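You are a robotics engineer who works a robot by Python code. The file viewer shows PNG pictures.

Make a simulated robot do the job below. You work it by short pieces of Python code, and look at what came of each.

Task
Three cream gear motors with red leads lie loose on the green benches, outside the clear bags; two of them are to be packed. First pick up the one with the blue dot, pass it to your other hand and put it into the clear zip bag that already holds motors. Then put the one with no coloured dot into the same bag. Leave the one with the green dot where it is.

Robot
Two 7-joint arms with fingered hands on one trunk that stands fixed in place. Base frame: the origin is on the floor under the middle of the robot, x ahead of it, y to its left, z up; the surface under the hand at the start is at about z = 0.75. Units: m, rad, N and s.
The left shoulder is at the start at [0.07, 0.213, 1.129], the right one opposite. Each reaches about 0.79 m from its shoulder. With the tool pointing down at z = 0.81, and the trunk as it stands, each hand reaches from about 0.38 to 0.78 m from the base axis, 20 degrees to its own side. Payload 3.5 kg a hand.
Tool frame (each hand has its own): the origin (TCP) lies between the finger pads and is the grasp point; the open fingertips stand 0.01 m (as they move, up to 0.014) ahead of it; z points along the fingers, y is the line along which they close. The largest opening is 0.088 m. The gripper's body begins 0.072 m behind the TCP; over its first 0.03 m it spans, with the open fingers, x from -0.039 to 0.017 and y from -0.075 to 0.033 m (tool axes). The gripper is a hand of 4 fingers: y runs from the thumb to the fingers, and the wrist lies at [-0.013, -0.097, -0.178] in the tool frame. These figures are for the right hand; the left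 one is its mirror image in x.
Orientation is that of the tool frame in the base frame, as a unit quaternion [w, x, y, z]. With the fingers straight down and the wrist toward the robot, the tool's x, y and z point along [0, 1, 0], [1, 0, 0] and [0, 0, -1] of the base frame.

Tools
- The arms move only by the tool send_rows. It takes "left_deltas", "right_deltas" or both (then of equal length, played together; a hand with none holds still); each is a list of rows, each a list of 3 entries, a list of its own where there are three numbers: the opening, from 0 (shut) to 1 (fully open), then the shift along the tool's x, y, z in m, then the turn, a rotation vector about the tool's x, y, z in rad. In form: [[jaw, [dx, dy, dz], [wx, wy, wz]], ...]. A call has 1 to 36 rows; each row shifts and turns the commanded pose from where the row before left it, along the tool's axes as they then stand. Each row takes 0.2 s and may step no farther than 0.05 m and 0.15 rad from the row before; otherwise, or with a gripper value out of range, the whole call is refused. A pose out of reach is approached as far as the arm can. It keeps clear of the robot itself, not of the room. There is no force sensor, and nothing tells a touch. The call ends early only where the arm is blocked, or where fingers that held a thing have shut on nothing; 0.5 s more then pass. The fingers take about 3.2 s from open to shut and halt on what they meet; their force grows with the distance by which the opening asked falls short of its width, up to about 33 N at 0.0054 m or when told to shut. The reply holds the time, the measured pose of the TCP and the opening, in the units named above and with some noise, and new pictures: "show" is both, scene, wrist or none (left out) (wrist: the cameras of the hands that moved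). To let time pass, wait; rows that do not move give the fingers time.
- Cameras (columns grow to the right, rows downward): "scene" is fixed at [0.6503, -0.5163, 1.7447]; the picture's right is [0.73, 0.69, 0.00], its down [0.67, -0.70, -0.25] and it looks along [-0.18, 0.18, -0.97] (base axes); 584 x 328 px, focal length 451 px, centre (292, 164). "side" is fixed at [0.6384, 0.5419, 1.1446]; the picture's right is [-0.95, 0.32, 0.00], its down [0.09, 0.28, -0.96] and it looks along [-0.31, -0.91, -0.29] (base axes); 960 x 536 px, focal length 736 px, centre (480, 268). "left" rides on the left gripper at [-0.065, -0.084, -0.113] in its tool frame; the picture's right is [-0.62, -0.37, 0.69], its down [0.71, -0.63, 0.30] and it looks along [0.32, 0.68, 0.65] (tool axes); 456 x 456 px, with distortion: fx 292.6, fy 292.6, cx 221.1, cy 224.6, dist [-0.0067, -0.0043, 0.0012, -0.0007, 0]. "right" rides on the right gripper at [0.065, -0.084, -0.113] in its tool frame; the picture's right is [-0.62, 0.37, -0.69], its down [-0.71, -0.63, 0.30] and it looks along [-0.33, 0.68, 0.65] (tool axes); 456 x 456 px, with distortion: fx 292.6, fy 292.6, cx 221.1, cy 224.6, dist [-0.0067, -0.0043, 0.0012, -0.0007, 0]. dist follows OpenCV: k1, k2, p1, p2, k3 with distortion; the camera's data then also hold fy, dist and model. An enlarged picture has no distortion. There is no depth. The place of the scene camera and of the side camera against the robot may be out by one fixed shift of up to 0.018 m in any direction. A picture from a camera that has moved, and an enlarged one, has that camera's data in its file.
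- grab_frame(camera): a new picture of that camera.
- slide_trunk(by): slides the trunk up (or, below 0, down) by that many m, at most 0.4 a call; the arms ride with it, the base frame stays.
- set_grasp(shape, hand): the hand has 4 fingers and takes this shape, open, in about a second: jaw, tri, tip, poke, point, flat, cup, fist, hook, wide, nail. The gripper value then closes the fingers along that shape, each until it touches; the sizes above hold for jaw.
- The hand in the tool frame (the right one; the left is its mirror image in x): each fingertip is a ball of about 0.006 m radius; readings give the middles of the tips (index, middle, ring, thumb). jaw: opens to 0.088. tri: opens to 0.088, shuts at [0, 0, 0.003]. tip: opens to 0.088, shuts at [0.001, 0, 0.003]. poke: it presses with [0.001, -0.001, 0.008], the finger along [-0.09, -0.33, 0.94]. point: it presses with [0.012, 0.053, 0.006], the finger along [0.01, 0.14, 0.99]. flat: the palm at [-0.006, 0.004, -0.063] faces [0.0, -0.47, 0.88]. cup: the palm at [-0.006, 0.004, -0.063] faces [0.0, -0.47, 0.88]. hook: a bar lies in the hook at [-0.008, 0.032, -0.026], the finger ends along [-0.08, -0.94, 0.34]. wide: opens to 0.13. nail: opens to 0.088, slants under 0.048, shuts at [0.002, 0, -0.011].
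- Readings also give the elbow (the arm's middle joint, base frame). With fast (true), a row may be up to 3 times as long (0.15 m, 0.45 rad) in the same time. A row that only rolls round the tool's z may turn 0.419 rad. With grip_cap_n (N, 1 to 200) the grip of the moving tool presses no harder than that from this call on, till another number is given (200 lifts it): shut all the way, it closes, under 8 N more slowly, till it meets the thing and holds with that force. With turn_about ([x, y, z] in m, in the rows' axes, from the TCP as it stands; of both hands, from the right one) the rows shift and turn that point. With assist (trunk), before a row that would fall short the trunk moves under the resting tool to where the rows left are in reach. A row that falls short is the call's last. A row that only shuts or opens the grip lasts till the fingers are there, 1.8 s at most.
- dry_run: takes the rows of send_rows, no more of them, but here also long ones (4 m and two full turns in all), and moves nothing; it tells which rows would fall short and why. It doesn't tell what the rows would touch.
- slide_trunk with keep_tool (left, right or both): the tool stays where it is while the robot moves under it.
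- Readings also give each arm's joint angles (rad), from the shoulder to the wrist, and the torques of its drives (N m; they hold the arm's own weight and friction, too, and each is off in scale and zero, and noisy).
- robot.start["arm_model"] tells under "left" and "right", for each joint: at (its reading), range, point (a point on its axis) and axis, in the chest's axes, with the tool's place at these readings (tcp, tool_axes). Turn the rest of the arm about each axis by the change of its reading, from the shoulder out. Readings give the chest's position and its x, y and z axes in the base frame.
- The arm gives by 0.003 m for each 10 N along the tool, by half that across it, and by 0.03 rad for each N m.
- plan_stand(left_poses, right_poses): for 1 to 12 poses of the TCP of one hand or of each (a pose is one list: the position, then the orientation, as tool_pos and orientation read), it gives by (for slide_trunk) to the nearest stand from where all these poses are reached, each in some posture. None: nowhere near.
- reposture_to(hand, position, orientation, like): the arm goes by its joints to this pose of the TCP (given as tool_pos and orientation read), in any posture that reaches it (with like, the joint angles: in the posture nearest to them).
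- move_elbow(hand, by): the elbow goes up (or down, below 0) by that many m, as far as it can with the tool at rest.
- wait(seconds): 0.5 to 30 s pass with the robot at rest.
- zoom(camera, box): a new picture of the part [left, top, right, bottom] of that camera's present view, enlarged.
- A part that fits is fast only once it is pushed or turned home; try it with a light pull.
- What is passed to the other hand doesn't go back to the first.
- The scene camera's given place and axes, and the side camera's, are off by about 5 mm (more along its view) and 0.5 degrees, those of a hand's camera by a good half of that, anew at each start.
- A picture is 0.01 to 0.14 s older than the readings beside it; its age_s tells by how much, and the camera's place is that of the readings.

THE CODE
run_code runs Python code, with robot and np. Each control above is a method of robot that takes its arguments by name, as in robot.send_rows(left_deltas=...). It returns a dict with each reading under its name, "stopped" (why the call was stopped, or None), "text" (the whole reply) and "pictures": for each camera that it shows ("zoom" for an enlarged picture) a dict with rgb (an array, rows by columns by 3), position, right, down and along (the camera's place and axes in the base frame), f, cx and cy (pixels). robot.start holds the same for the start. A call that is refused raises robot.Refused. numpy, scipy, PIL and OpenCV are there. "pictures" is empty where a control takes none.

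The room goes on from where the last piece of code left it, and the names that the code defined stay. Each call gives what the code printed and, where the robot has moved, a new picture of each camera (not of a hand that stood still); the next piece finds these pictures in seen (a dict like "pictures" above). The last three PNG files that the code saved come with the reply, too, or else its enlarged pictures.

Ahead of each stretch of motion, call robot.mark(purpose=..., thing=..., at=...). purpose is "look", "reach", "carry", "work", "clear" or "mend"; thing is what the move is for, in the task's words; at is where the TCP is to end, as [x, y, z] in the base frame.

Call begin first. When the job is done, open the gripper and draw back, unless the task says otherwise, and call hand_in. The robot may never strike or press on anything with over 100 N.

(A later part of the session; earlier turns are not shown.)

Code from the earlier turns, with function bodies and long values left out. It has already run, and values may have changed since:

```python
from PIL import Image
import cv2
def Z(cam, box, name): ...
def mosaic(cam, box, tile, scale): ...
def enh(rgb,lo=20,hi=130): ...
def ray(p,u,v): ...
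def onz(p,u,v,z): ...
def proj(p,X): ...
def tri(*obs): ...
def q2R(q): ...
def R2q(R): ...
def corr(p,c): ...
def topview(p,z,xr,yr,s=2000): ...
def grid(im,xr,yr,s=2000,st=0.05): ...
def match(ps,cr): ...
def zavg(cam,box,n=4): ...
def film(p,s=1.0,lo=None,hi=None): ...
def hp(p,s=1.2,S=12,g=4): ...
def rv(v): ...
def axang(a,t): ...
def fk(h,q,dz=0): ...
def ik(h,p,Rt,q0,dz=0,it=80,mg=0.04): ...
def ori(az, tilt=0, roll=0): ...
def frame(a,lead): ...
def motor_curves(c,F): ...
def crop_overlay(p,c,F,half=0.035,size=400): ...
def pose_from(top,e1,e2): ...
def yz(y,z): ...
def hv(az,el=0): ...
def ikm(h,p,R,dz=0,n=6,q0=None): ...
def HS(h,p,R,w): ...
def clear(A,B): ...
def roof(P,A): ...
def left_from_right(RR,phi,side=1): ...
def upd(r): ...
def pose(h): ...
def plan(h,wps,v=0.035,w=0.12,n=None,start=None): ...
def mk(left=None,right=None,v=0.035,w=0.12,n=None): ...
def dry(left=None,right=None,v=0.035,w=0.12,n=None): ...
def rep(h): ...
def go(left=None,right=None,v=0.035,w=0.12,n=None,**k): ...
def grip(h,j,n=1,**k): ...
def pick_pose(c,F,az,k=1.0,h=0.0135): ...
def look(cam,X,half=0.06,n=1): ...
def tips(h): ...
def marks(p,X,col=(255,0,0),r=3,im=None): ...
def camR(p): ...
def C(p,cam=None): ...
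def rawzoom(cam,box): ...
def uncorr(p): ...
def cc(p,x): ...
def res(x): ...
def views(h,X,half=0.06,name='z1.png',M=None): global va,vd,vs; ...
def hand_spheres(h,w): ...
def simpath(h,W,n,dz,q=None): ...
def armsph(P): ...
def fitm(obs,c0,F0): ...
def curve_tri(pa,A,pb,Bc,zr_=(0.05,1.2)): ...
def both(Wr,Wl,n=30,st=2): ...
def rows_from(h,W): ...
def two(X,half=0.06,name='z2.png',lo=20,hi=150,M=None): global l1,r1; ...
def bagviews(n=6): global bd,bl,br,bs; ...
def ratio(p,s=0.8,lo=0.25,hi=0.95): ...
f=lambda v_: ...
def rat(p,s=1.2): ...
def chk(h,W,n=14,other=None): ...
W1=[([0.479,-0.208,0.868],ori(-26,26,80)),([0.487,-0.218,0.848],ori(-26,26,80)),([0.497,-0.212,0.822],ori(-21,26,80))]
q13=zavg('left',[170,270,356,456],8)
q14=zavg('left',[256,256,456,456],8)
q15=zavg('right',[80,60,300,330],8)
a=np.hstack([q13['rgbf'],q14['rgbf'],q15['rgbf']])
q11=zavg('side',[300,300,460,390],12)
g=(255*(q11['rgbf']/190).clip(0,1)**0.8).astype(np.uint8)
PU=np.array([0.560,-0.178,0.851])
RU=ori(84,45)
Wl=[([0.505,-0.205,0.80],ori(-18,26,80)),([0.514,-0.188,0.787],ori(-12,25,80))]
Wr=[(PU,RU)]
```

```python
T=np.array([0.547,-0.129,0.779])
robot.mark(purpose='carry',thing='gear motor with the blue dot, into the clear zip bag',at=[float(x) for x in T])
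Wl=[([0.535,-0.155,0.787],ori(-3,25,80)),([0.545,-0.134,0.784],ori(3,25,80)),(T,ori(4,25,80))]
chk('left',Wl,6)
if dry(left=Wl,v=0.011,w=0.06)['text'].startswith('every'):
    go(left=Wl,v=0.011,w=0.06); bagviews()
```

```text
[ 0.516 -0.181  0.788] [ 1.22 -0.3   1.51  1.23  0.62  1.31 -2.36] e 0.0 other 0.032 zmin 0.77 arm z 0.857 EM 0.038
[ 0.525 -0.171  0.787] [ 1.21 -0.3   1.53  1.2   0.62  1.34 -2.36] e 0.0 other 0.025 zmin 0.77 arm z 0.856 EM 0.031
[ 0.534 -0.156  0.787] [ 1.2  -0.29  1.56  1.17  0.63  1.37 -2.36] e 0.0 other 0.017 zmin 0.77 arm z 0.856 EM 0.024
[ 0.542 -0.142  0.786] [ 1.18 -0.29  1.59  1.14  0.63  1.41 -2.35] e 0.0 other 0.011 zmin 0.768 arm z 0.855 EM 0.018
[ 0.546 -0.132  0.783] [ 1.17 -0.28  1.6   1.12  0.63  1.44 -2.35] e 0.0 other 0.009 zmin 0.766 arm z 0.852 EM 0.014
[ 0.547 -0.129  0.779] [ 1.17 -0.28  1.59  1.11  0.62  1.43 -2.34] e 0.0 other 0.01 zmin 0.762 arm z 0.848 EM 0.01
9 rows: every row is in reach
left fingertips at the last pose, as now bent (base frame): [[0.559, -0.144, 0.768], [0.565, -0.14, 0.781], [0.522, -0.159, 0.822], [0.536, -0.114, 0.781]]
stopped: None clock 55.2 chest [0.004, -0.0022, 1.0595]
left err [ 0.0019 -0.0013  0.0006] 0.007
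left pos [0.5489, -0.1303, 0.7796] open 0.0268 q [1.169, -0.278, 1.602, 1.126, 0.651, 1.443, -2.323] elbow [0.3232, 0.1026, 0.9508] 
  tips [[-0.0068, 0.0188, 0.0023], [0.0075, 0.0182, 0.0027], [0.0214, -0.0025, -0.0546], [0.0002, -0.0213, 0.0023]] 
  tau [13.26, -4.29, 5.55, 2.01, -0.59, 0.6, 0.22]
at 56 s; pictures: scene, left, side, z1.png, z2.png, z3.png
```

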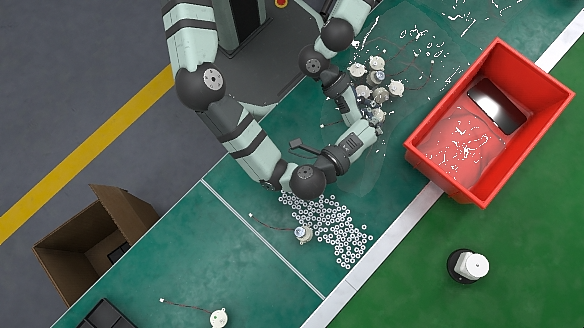

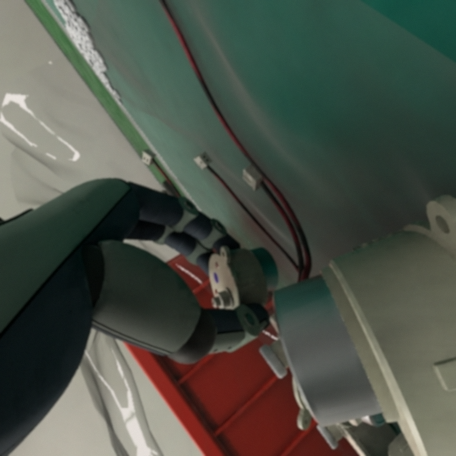

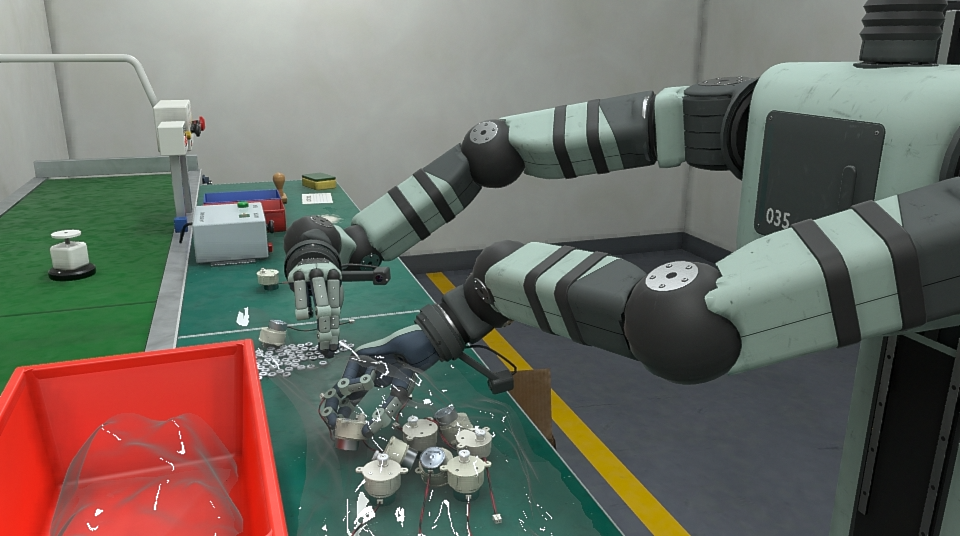

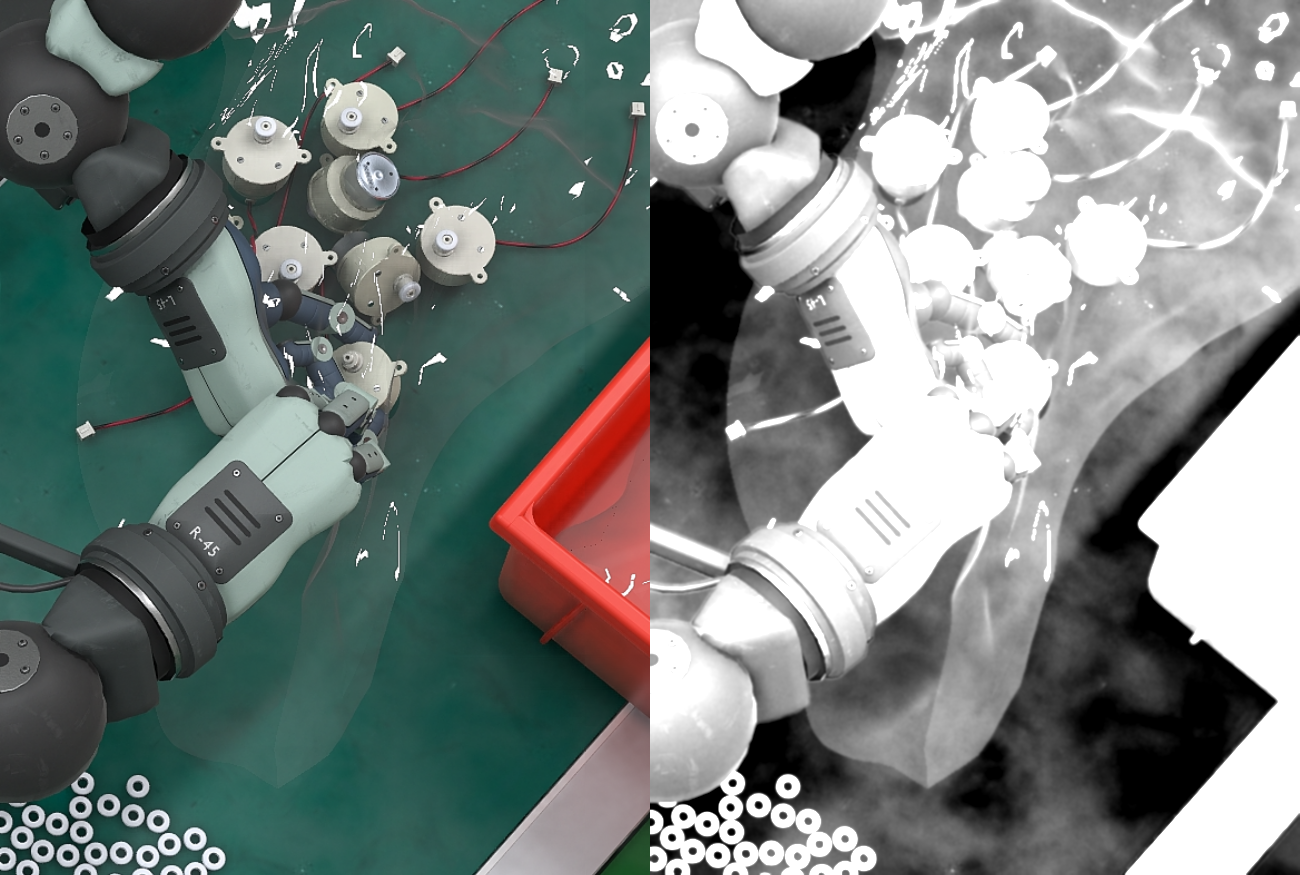

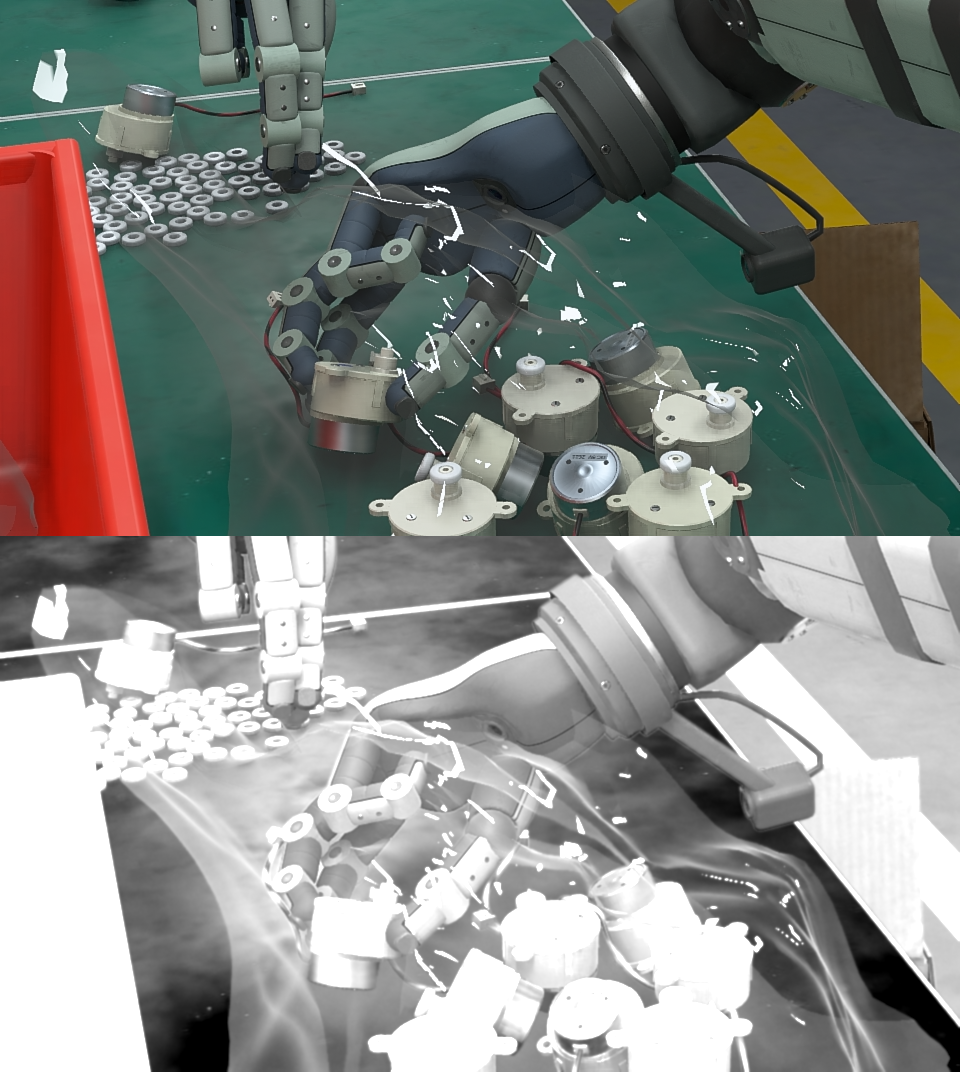

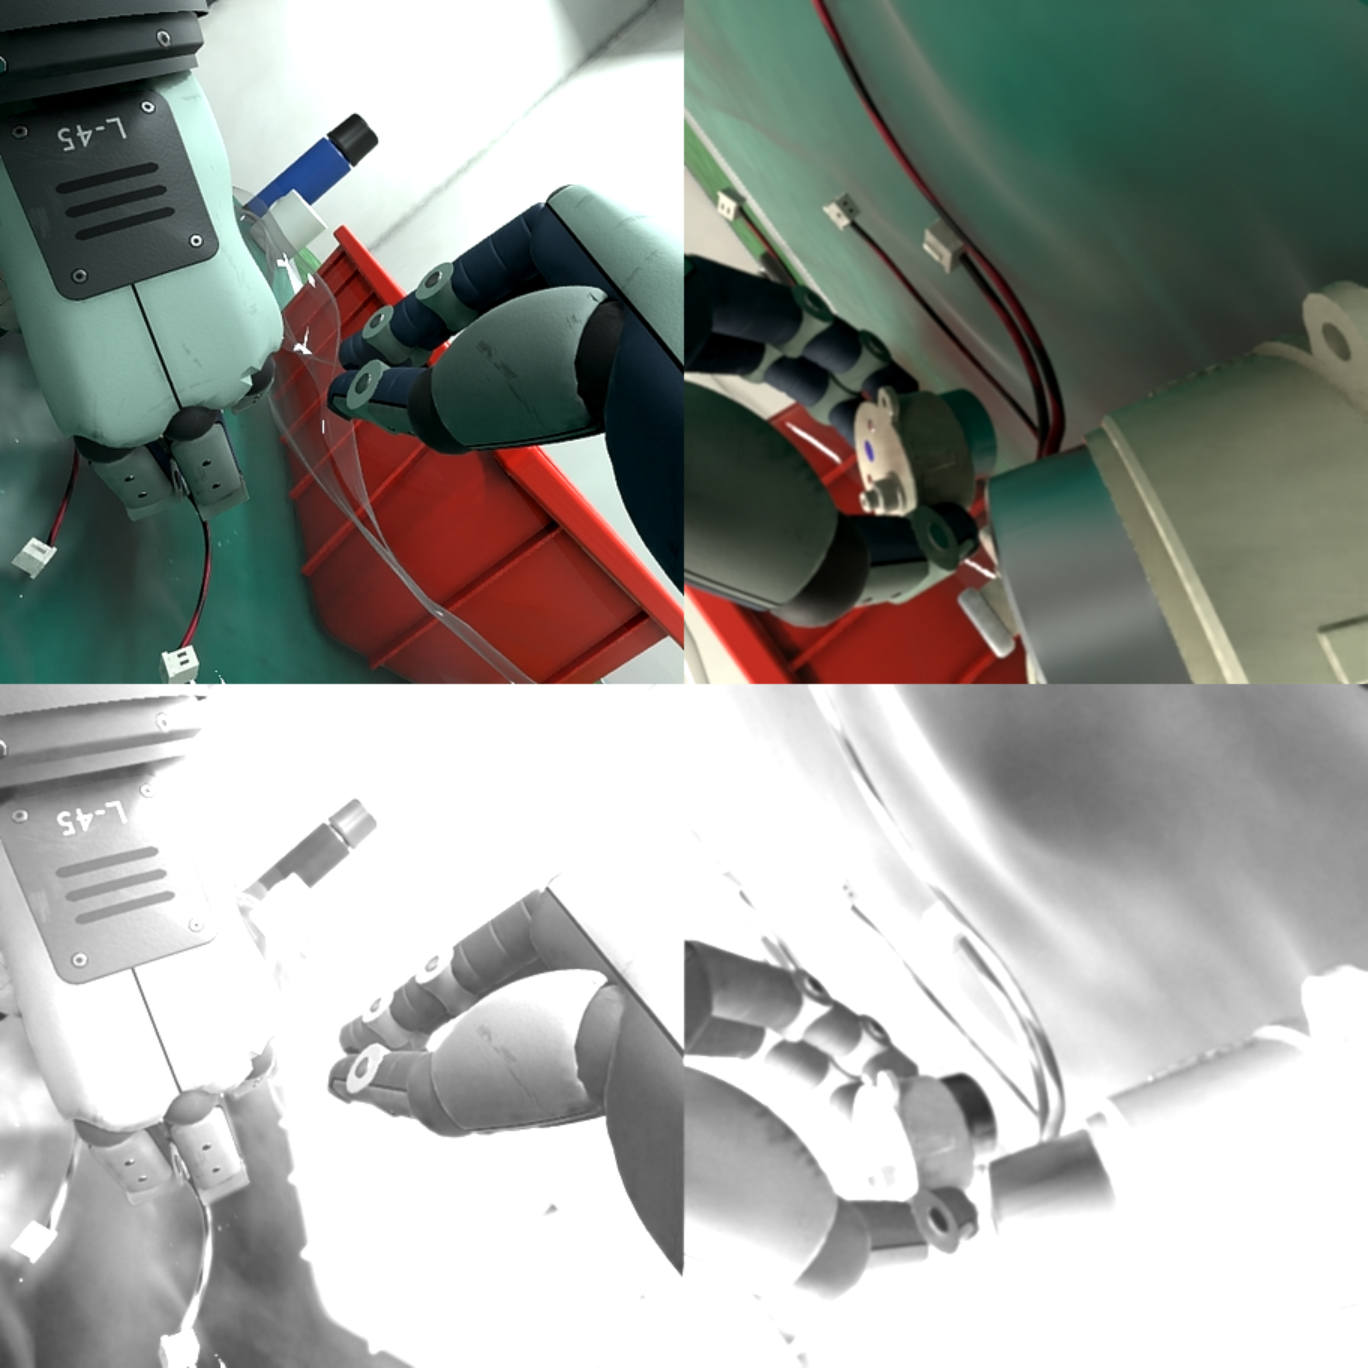

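```python
robot.mark(purpose='clear',thing='gear motor with the blue dot',at=[0.51,-0.175,0.80])
grip('left',0.55)
views('left',np.array([0.548,-0.135,0.78]),0.06)
```

```text
stopped: None clock 58.0
left pos [0.5489, -0.1306, 0.7799] open 0.0506 q [1.171, -0.278, 1.602, 1.126, 0.651, 1.443, -2.325] elbow [0.3232, 0.1026, 0.9508] 
  tips [[-0.0069, 0.0304, 0.0041], [0.0076, 0.0306, 0.0038], [0.0212, -0.0059, -0.0469], [0.0006, -0.0311, 0.0032]] 
  tau [12.59, -3.68, 5.7, 2.56, -0.52, 0.67, 0.17]
at 58 s; pictures: scene, left, side, z1.png
```

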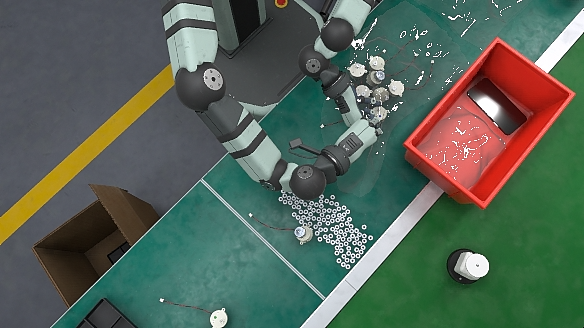

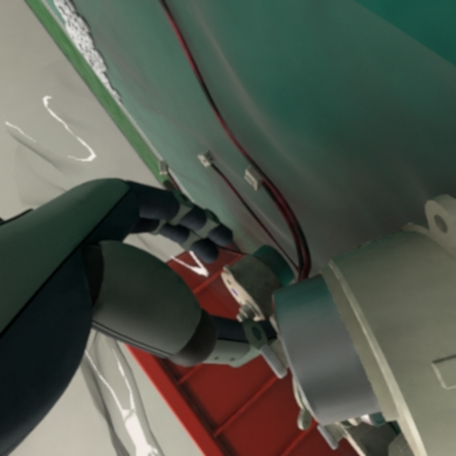

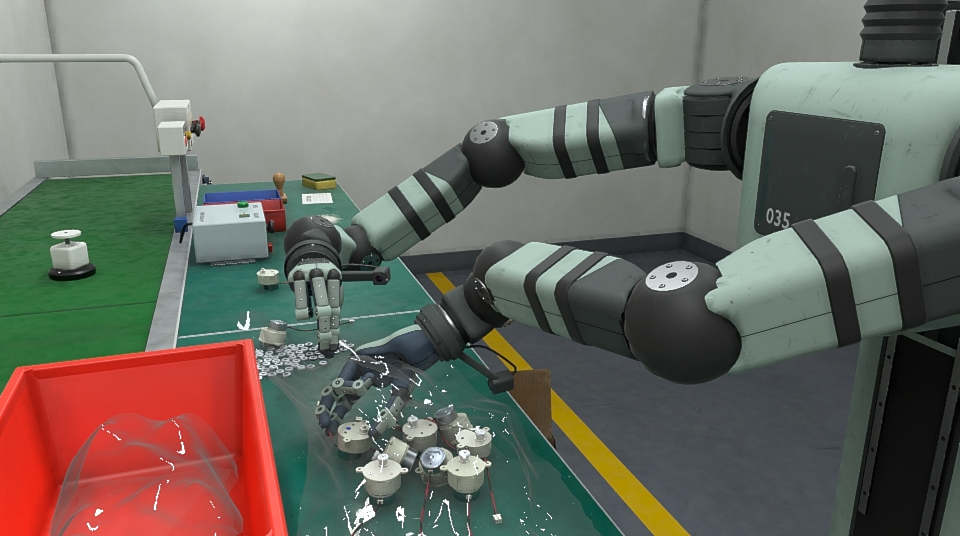

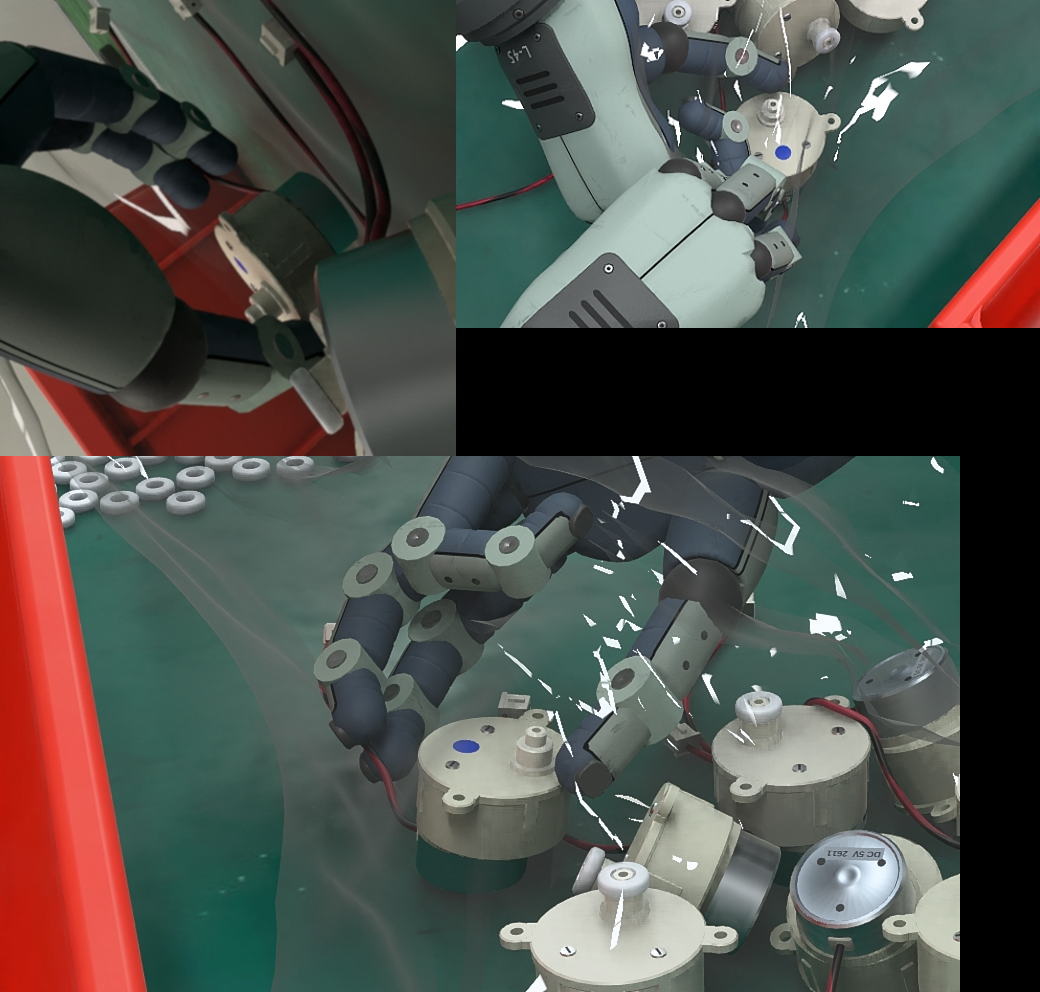

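```python
pl,Rl=pose('left'); print(Rl)
Wl=[(pl+[-0.018,-0.022,0.008],ori(2,25,80)),([0.50,-0.187,0.80],ori(-14,26,78),0.5),([0.475,-0.205,0.84],ori(-25,30,55),0.42),([0.462,-0.19,0.895],ori(-22,35,0),0.36),([0.462,-0.165,0.91],ori(-10,36,-40),0.34)]
chk('left',Wl,18); dry(left=Wl,v=0.018)
```

```text
[[ 0.4512  0.65    0.6114]
 [ 0.2013 -0.7416  0.6399]
 [ 0.8694 -0.1657 -0.4655]]
[ 0.539 -0.143  0.785] [ 1.17 -0.32  1.6   1.09  0.65  1.44 -2.34] e 0.0 other 0.013 zmin 0.765 arm z 0.854 EM 0.012
[ 0.521 -0.164  0.791] [ 1.18 -0.33  1.59  1.16  0.66  1.43 -2.33] e 0.0 other 0.022 zmin 0.772 arm z 0.86 EM 0.018
[ 0.504 -0.183  0.798] [ 1.22 -0.29  1.54  1.3   0.66  1.36 -2.32] e 0.0 other 0.038 zmin 0.779 arm z 0.865 EM 0.032
[ 0.49  -0.195  0.81 ] [ 1.24 -0.24  1.54  1.41  0.62  1.34 -2.27] e 0.0 other 0.043 zmin 0.795 arm z 0.878 EM 0.041
[ 0.479 -0.203  0.83 ] [ 1.25 -0.2   1.56  1.52  0.56  1.34 -2.2 ] e 0.0 other 0.035 zmin 0.818 arm z 0.895 EM 0.052
[ 0.474 -0.205  0.844] [ 1.26 -0.15  1.57  1.6   0.49  1.33 -2.12] e 0.0 other 0.039 zmin 0.829 arm z 0.907 EM 0.06
[ 0.47  -0.204  0.855] [ 1.24 -0.13  1.6   1.65  0.44  1.36 -2.06] e 0.0 other 0.045 zmin 0.837 arm z 0.917 EM 0.066
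[ 0.467 -0.202  0.866] [ 1.23 -0.11  1.63  1.69  0.38  1.39 -1.99] e 0.0 other 0.043 zmin 0.845 arm z 0.916 EM 0.072
[ 0.465 -0.2    0.875] [ 1.22 -0.08  1.64  1.74  0.32  1.42 -1.92] e 0.0 other 0.043 zmin 0.852 arm z 0.913 EM 0.078
[ 0.463 -0.197  0.883] [ 1.21 -0.06  1.64  1.78  0.24  1.45 -1.84] e 0.0 other 0.044 zmin 0.858 arm z 0.912 EM 0.083
[ 0.462 -0.193  0.89 ] [ 1.22 -0.04  1.63  1.81  0.17  1.47 -1.75] e 0.0 other 0.043 zmin 0.864 arm z 0.912 EM 0.089
[ 0.462 -0.19   0.895] [ 1.23 -0.02  1.61  1.84  0.09  1.49 -1.65] e 0.0 other 0.043 zmin 0.868 arm z 0.913 EM 0.093
[ 0.462 -0.186  0.899] [ 1.25 -0.01  1.57  1.85  0.01  1.53 -1.53] e 0.0 other 0.045 zmin 0.872 arm z 0.92 EM 0.097
[ 0.462 -0.182  0.903] [ 1.28 -0.01  1.53  1.87 -0.07  1.58 -1.41] e 0.0 other 0.047 zmin 0.877 arm z 0.926 EM 0.101
[ 0.462 -0.177  0.906] [ 1.3  -0.01  1.49  1.88 -0.13  1.63 -1.29] e 0.0 other 0.049 zmin 0.881 arm z 0.931 EM 0.104
[ 0.462 -0.172  0.909] [ 1.32 -0.01  1.46  1.89 -0.2   1.68 -1.17] e 0.0 other 0.052 zmin 0.885 arm z 0.929 EM 0.107
[ 0.462 -0.167  0.91 ] [ 1.33 -0.01  1.44  1.89 -0.24  1.72 -1.07] e 0.0 other 0.055 zmin 0.888 arm z 0.927 EM 0.109
[ 0.462 -0.165  0.91 ] [ 1.34 -0.01  1.43  1.9  -0.26  1.74 -1.03] e 0.0 other 0.057 zmin 0.889 arm z 0.926 EM 0.11
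25 rows: every row is in reach
left fingertips at the last pose, as now bent (base frame): [[0.488, -0.161, 0.922], [0.487, -0.149, 0.913], [0.429, -0.128, 0.923], [0.436, -0.178, 0.893]]
at 60 s; pictures: scene, side
```

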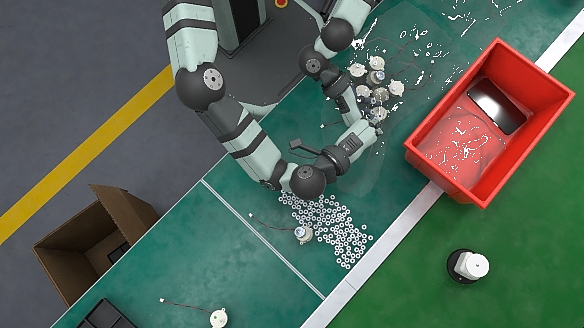

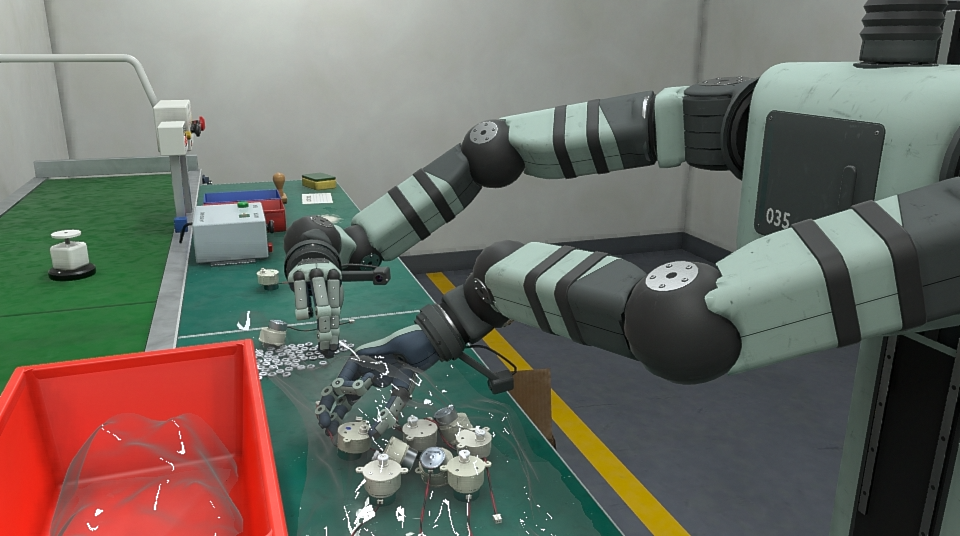

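```python
Wl=[(pl+[-0.018,-0.022,0.008],ori(2,25,80)),([0.50,-0.187,0.80],ori(-14,26,78),0.5),([0.475,-0.207,0.835],ori(-25,30,55),0.42),([0.463,-0.203,0.875],ori(-23,34,15),0.36)]
robot.mark(purpose='clear',thing='gear motor with the blue dot',at=[0.463,-0.203,0.875])
go(left=Wl,v=0.018); bagviews()
```

```text
stopped: None clock 63.3 chest [0.0039, -0.0019, 1.059]
left err [-0.0003  0.0007 -0.001 ] 0.007
left pos [0.4627, -0.2023, 0.874] open 0.0319 q [1.246, -0.072, 1.571, 1.77, 0.192, 1.463, -1.768] elbow [0.3463, 0.1638, 0.965] 
  tips [[-0.0068, 0.0223, 0.003], [0.007, 0.0218, 0.0027], [0.0212, -0.0059, -0.0469], [0.0004, -0.0227, 0.0033]] 
  tau [11.96, -1.97, 6.85, 2.39, -0.86, 0.45, 0.24]
at 64 s; pictures: scene, left, side, z1.png, z2.png, z3.png
```

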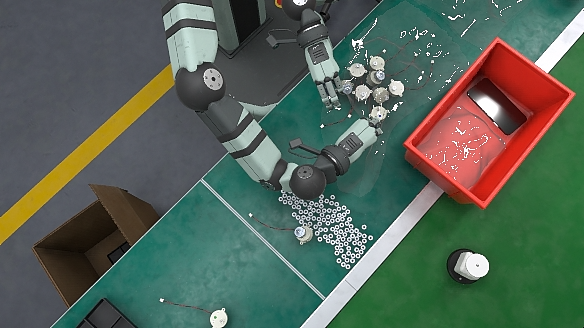

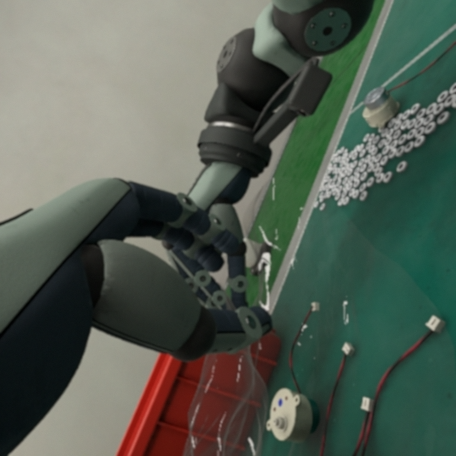

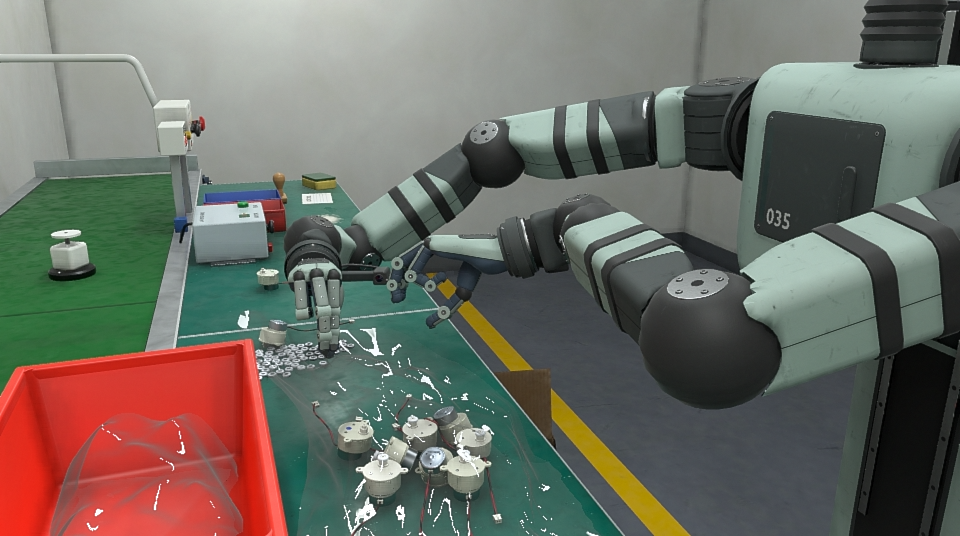

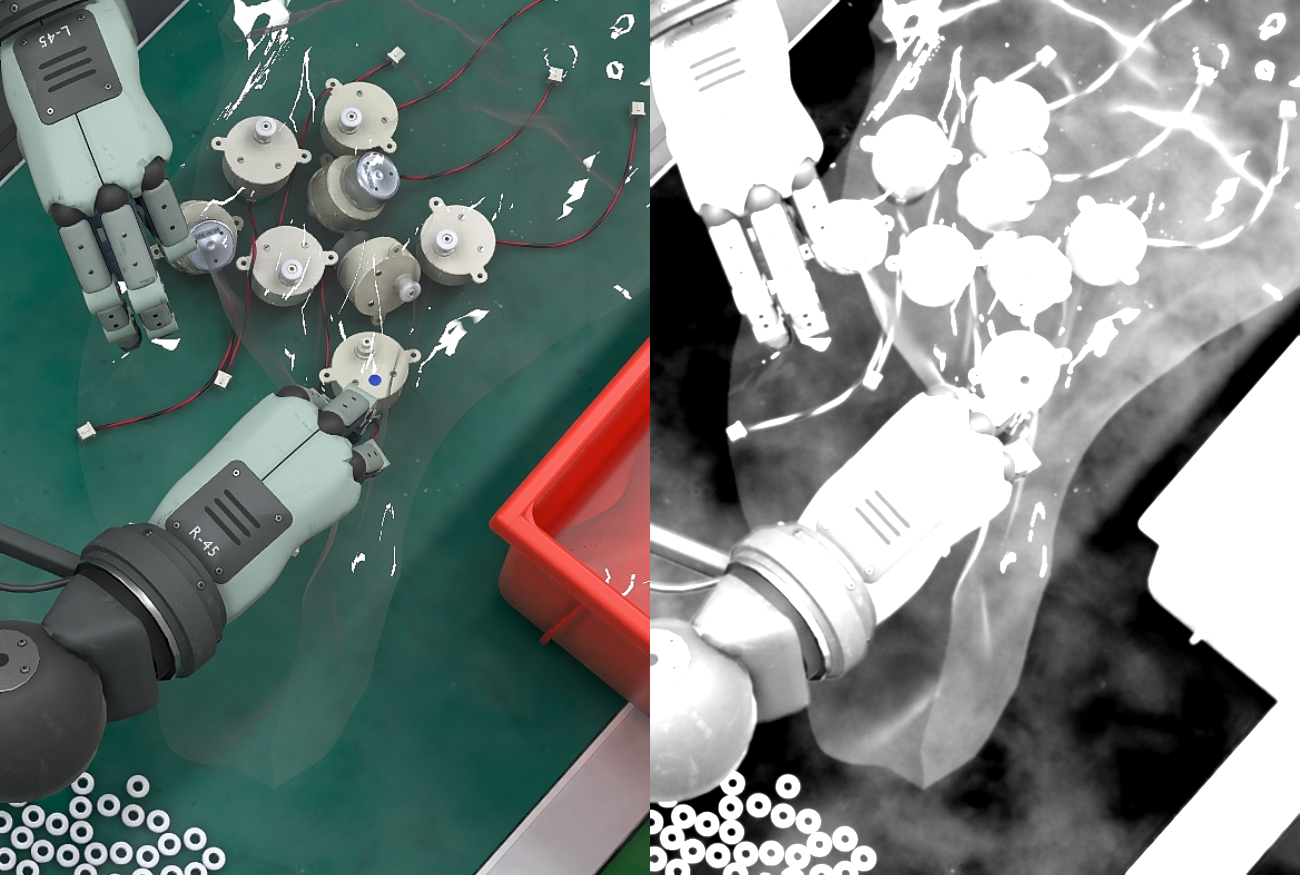

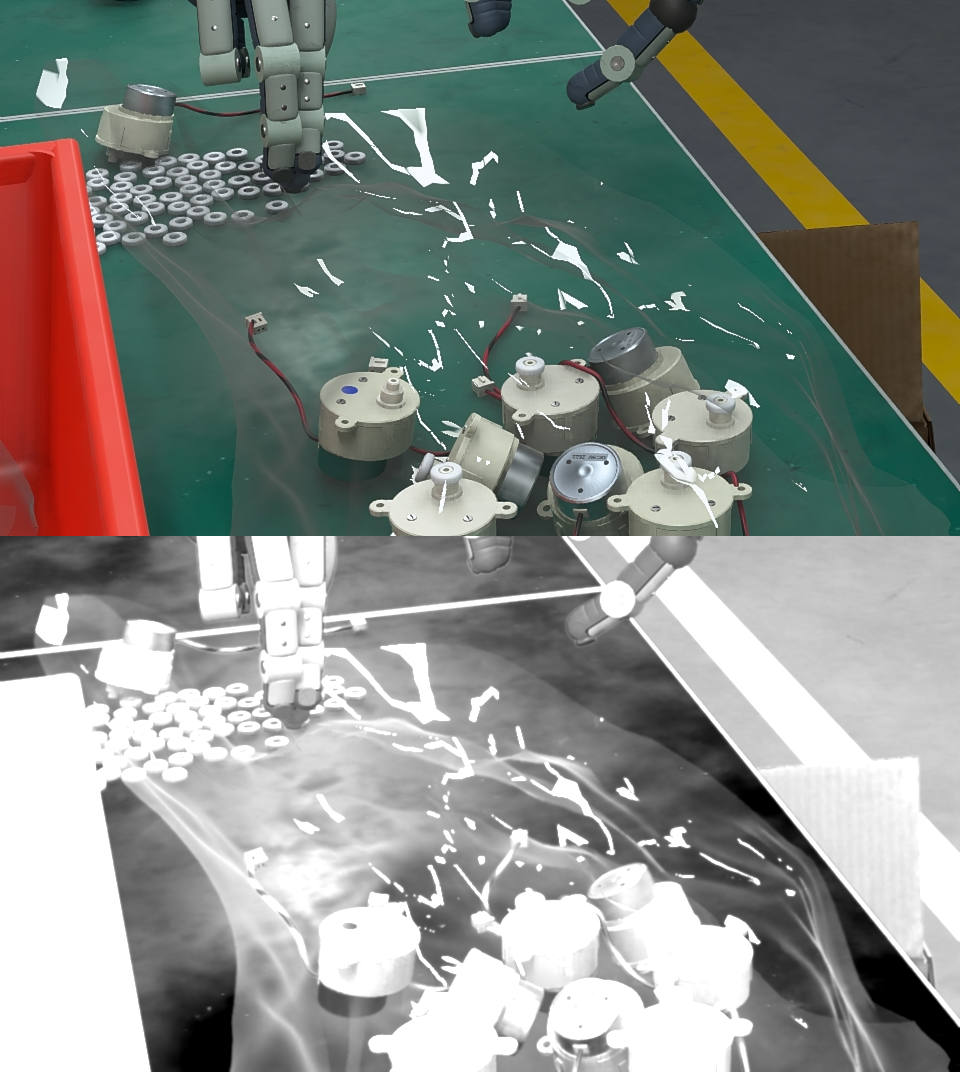

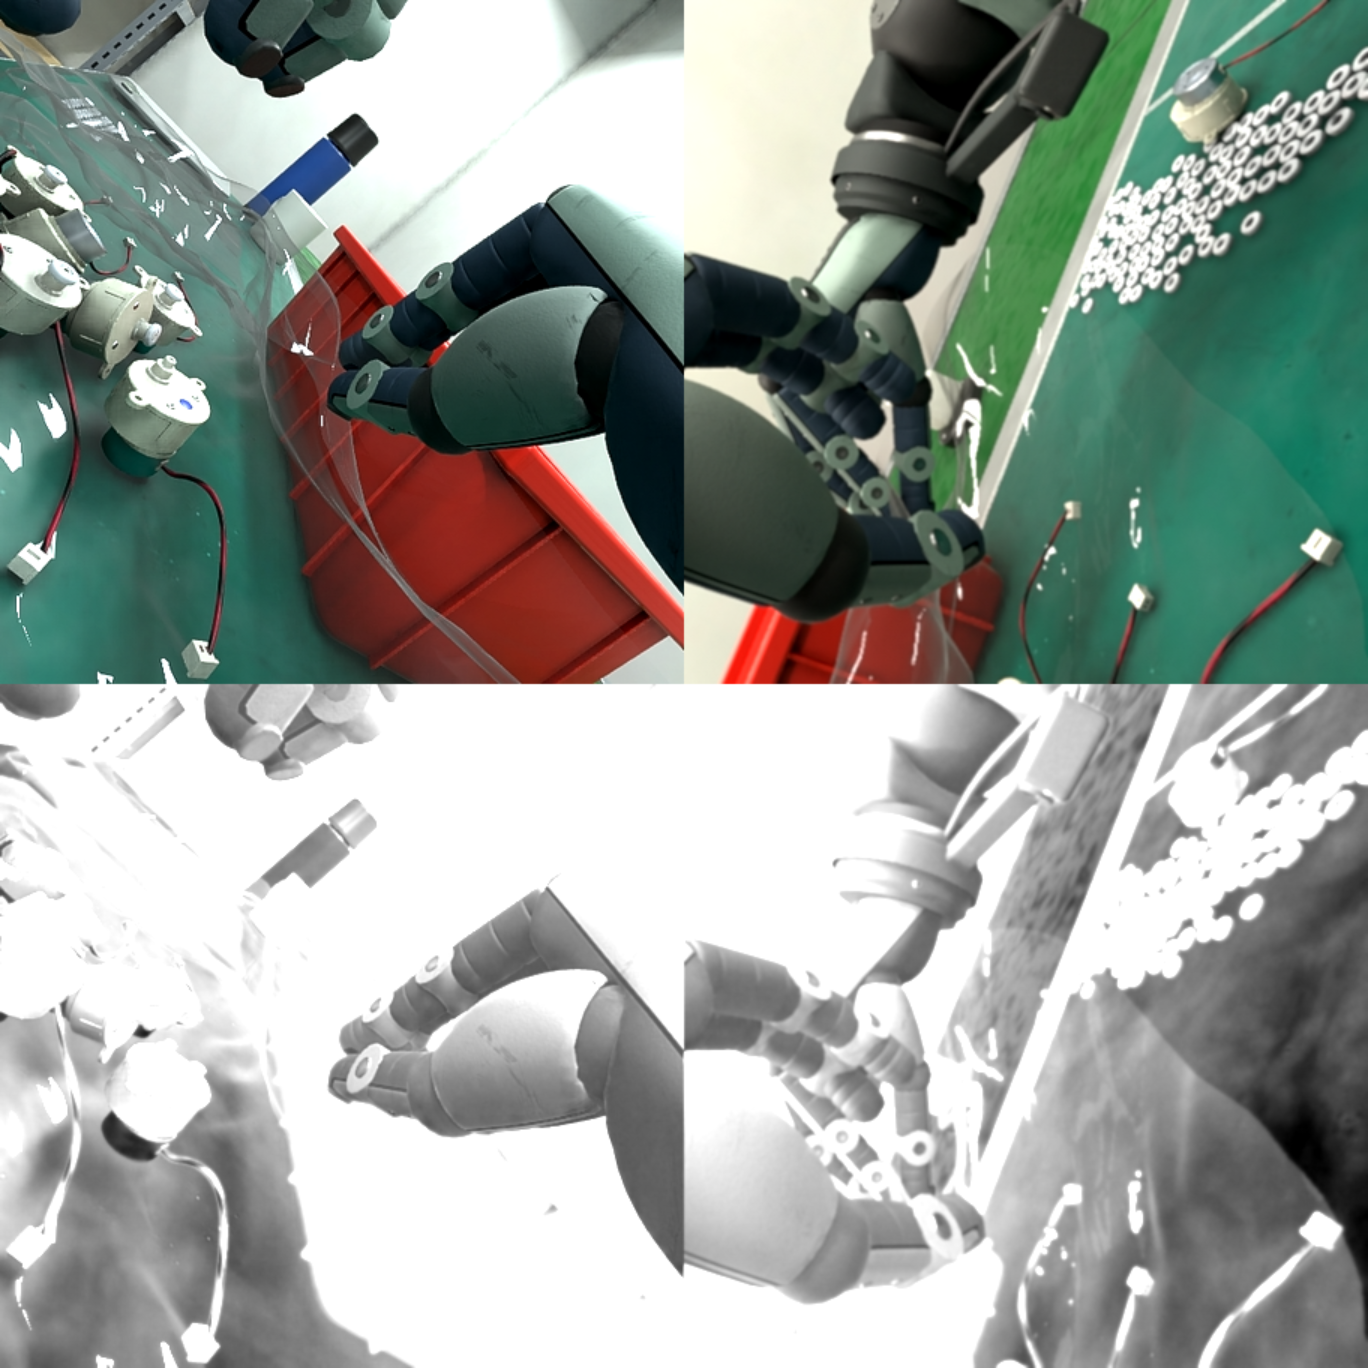

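```python
sil=[(330,113),(380,107),(430,108),(490,115),(540,135),(580,165),(640,195),(700,230),(750,280),(810,330),(850,420)]
qs=zavg('scene',[325,70,395,125],8)
outer=[(195,190),(212,272),(222,310),(240,350),(258,372),(275,392)]
e8=curve_tri(bs,outer,bd,sil,(0.85,1.2)); print(e8)
q15=zavg('right',[0,60,260,320],8); q13=zavg('left',[150,300,306,456],8)
g=lambda q:(255*(q['rgbf']/190).clip(0,1)**0.75).astype(np.uint8)
im=np.vstack([np.hstack([marks(q15,e8[:,:3],r=2,im=g(q15)),marks(q13,e8[:,:3],(0,0,255),r=2,im=g(q13))]),cv2.resize(marks(qs,e8[:,:3],r=1,im=ratio(qs,0.7,0.35,1.0)),(912,512))])
Image.fromarray(cv2.resize(im,None,fx=1.6,fy=1.6)).save('z1.png')
print('blue',tri((bs,374,380),(bd,349,390)),'plug',tri((br,200/1.5,657/1.5),(bd,257,321)))
```

```text
[[ 0.4427 -0.1324  0.8386  0.3397]
 [ 0.4777 -0.1636  0.8566  0.3895]
 [ 0.4931 -0.1752  0.8603  0.6276]
 [ 0.5109 -0.1841  0.8616  0.4216]
 [ 0.5232 -0.1866  0.8624  0.0879]
 [ 0.5343 -0.1884  0.8623  0.5044]]
blue (array([ 0.553 , -0.1233,  0.7824]), [0.0003, 0.0003]) plug (array([ 0.576 , -0.2082,  0.7709]), [0.0002, 0.0002])
at 64 s; pictures: z1.png
```

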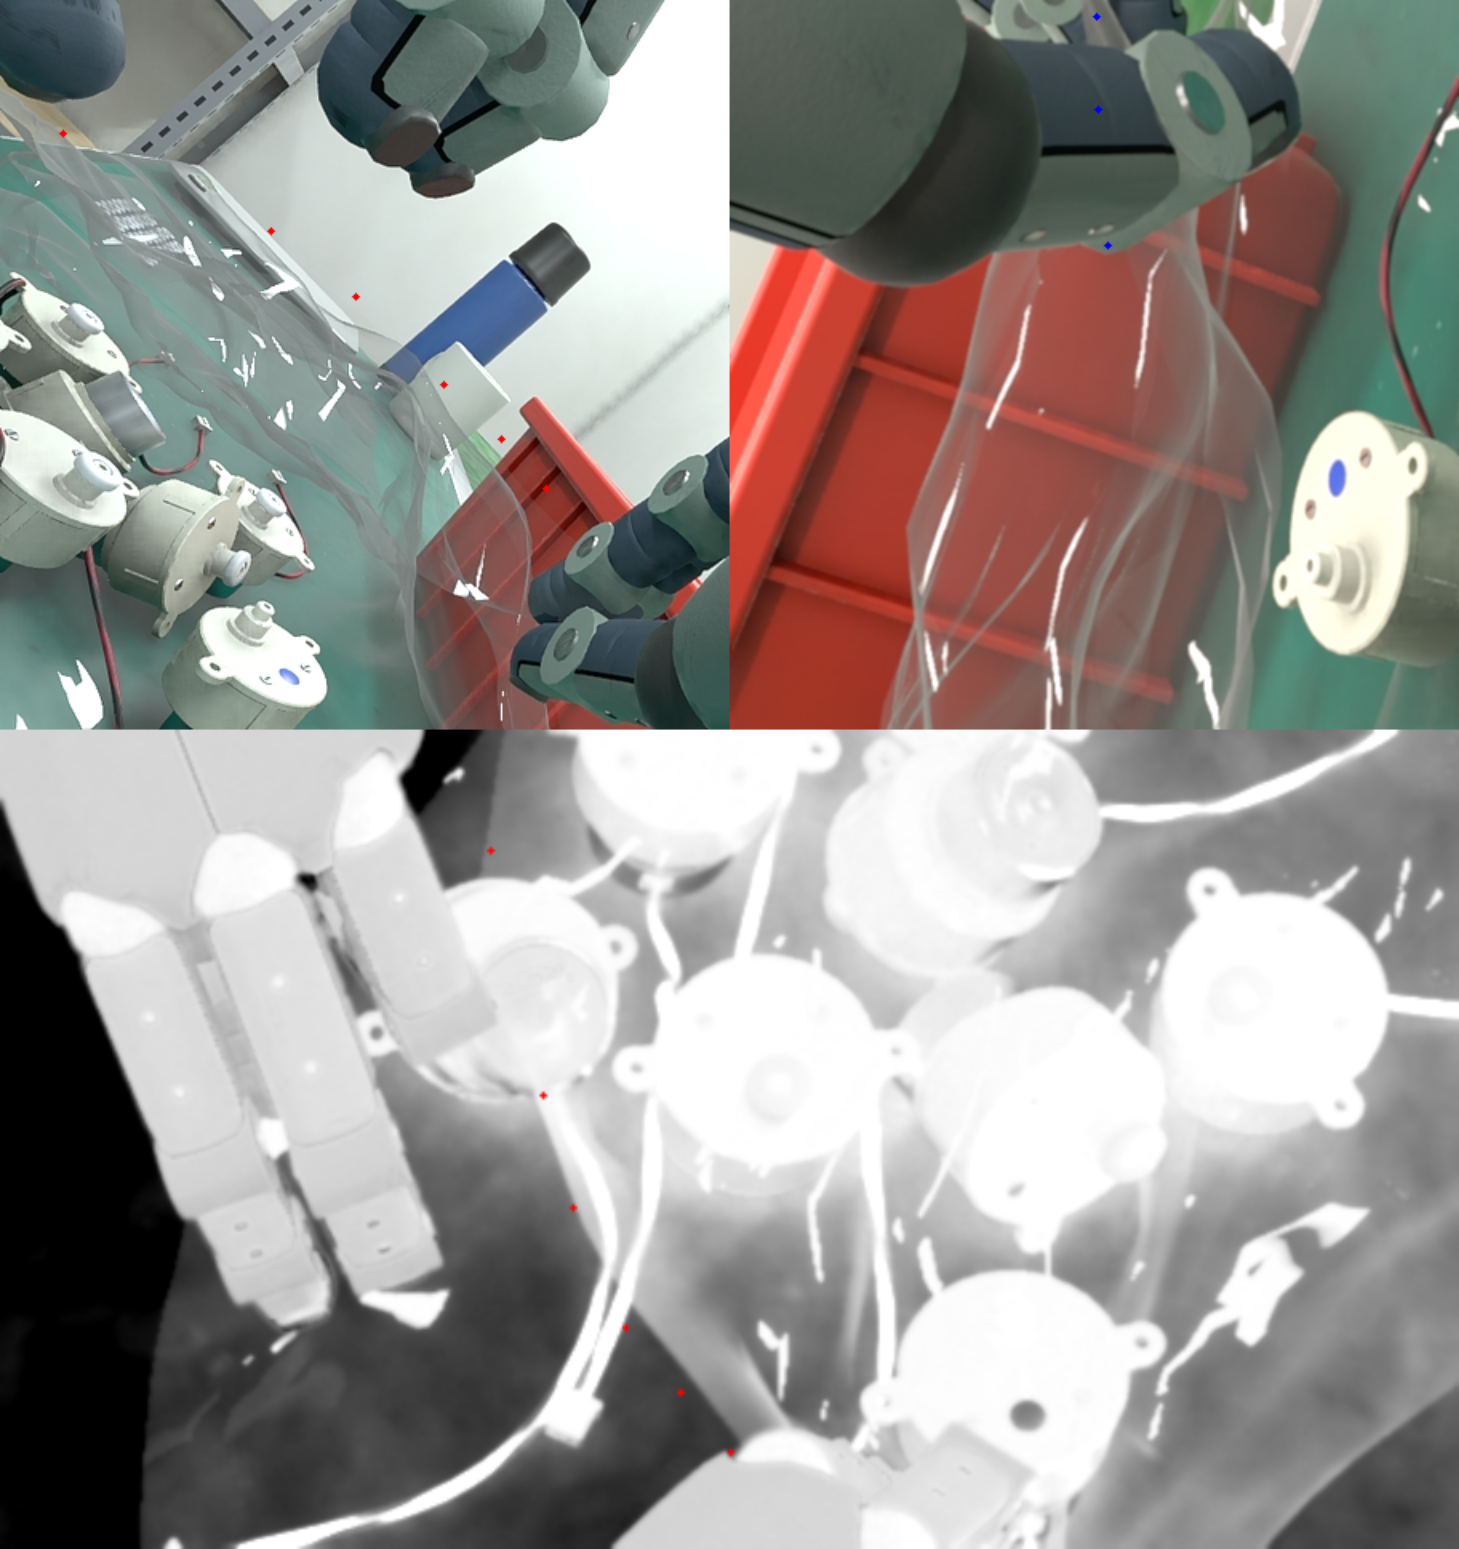

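```python
q16=zavg('right',[120,150,250,280],16)
r=cv2.GaussianBlur(q16['rgbf'],(0,0),1.0)
a=marks(q16,e8[:,:3],r=2,im=np.dstack([enh(r[...,1],5,45)]*3)); b=marks(q16,e8[:,:3],r=2,im=np.dstack([enh(r[...,0],5,50)]*3)); c=marks(q16,e8[:,:3],r=2,im=np.dstack([enh(r.mean(2),140,185)]*3))
Image.fromarray(cv2.resize(np.hstack([a,b,c]),None,fx=1.35,fy=1.35)).save('z1.png')
```

```text
at 64 s; pictures: z1.png
```

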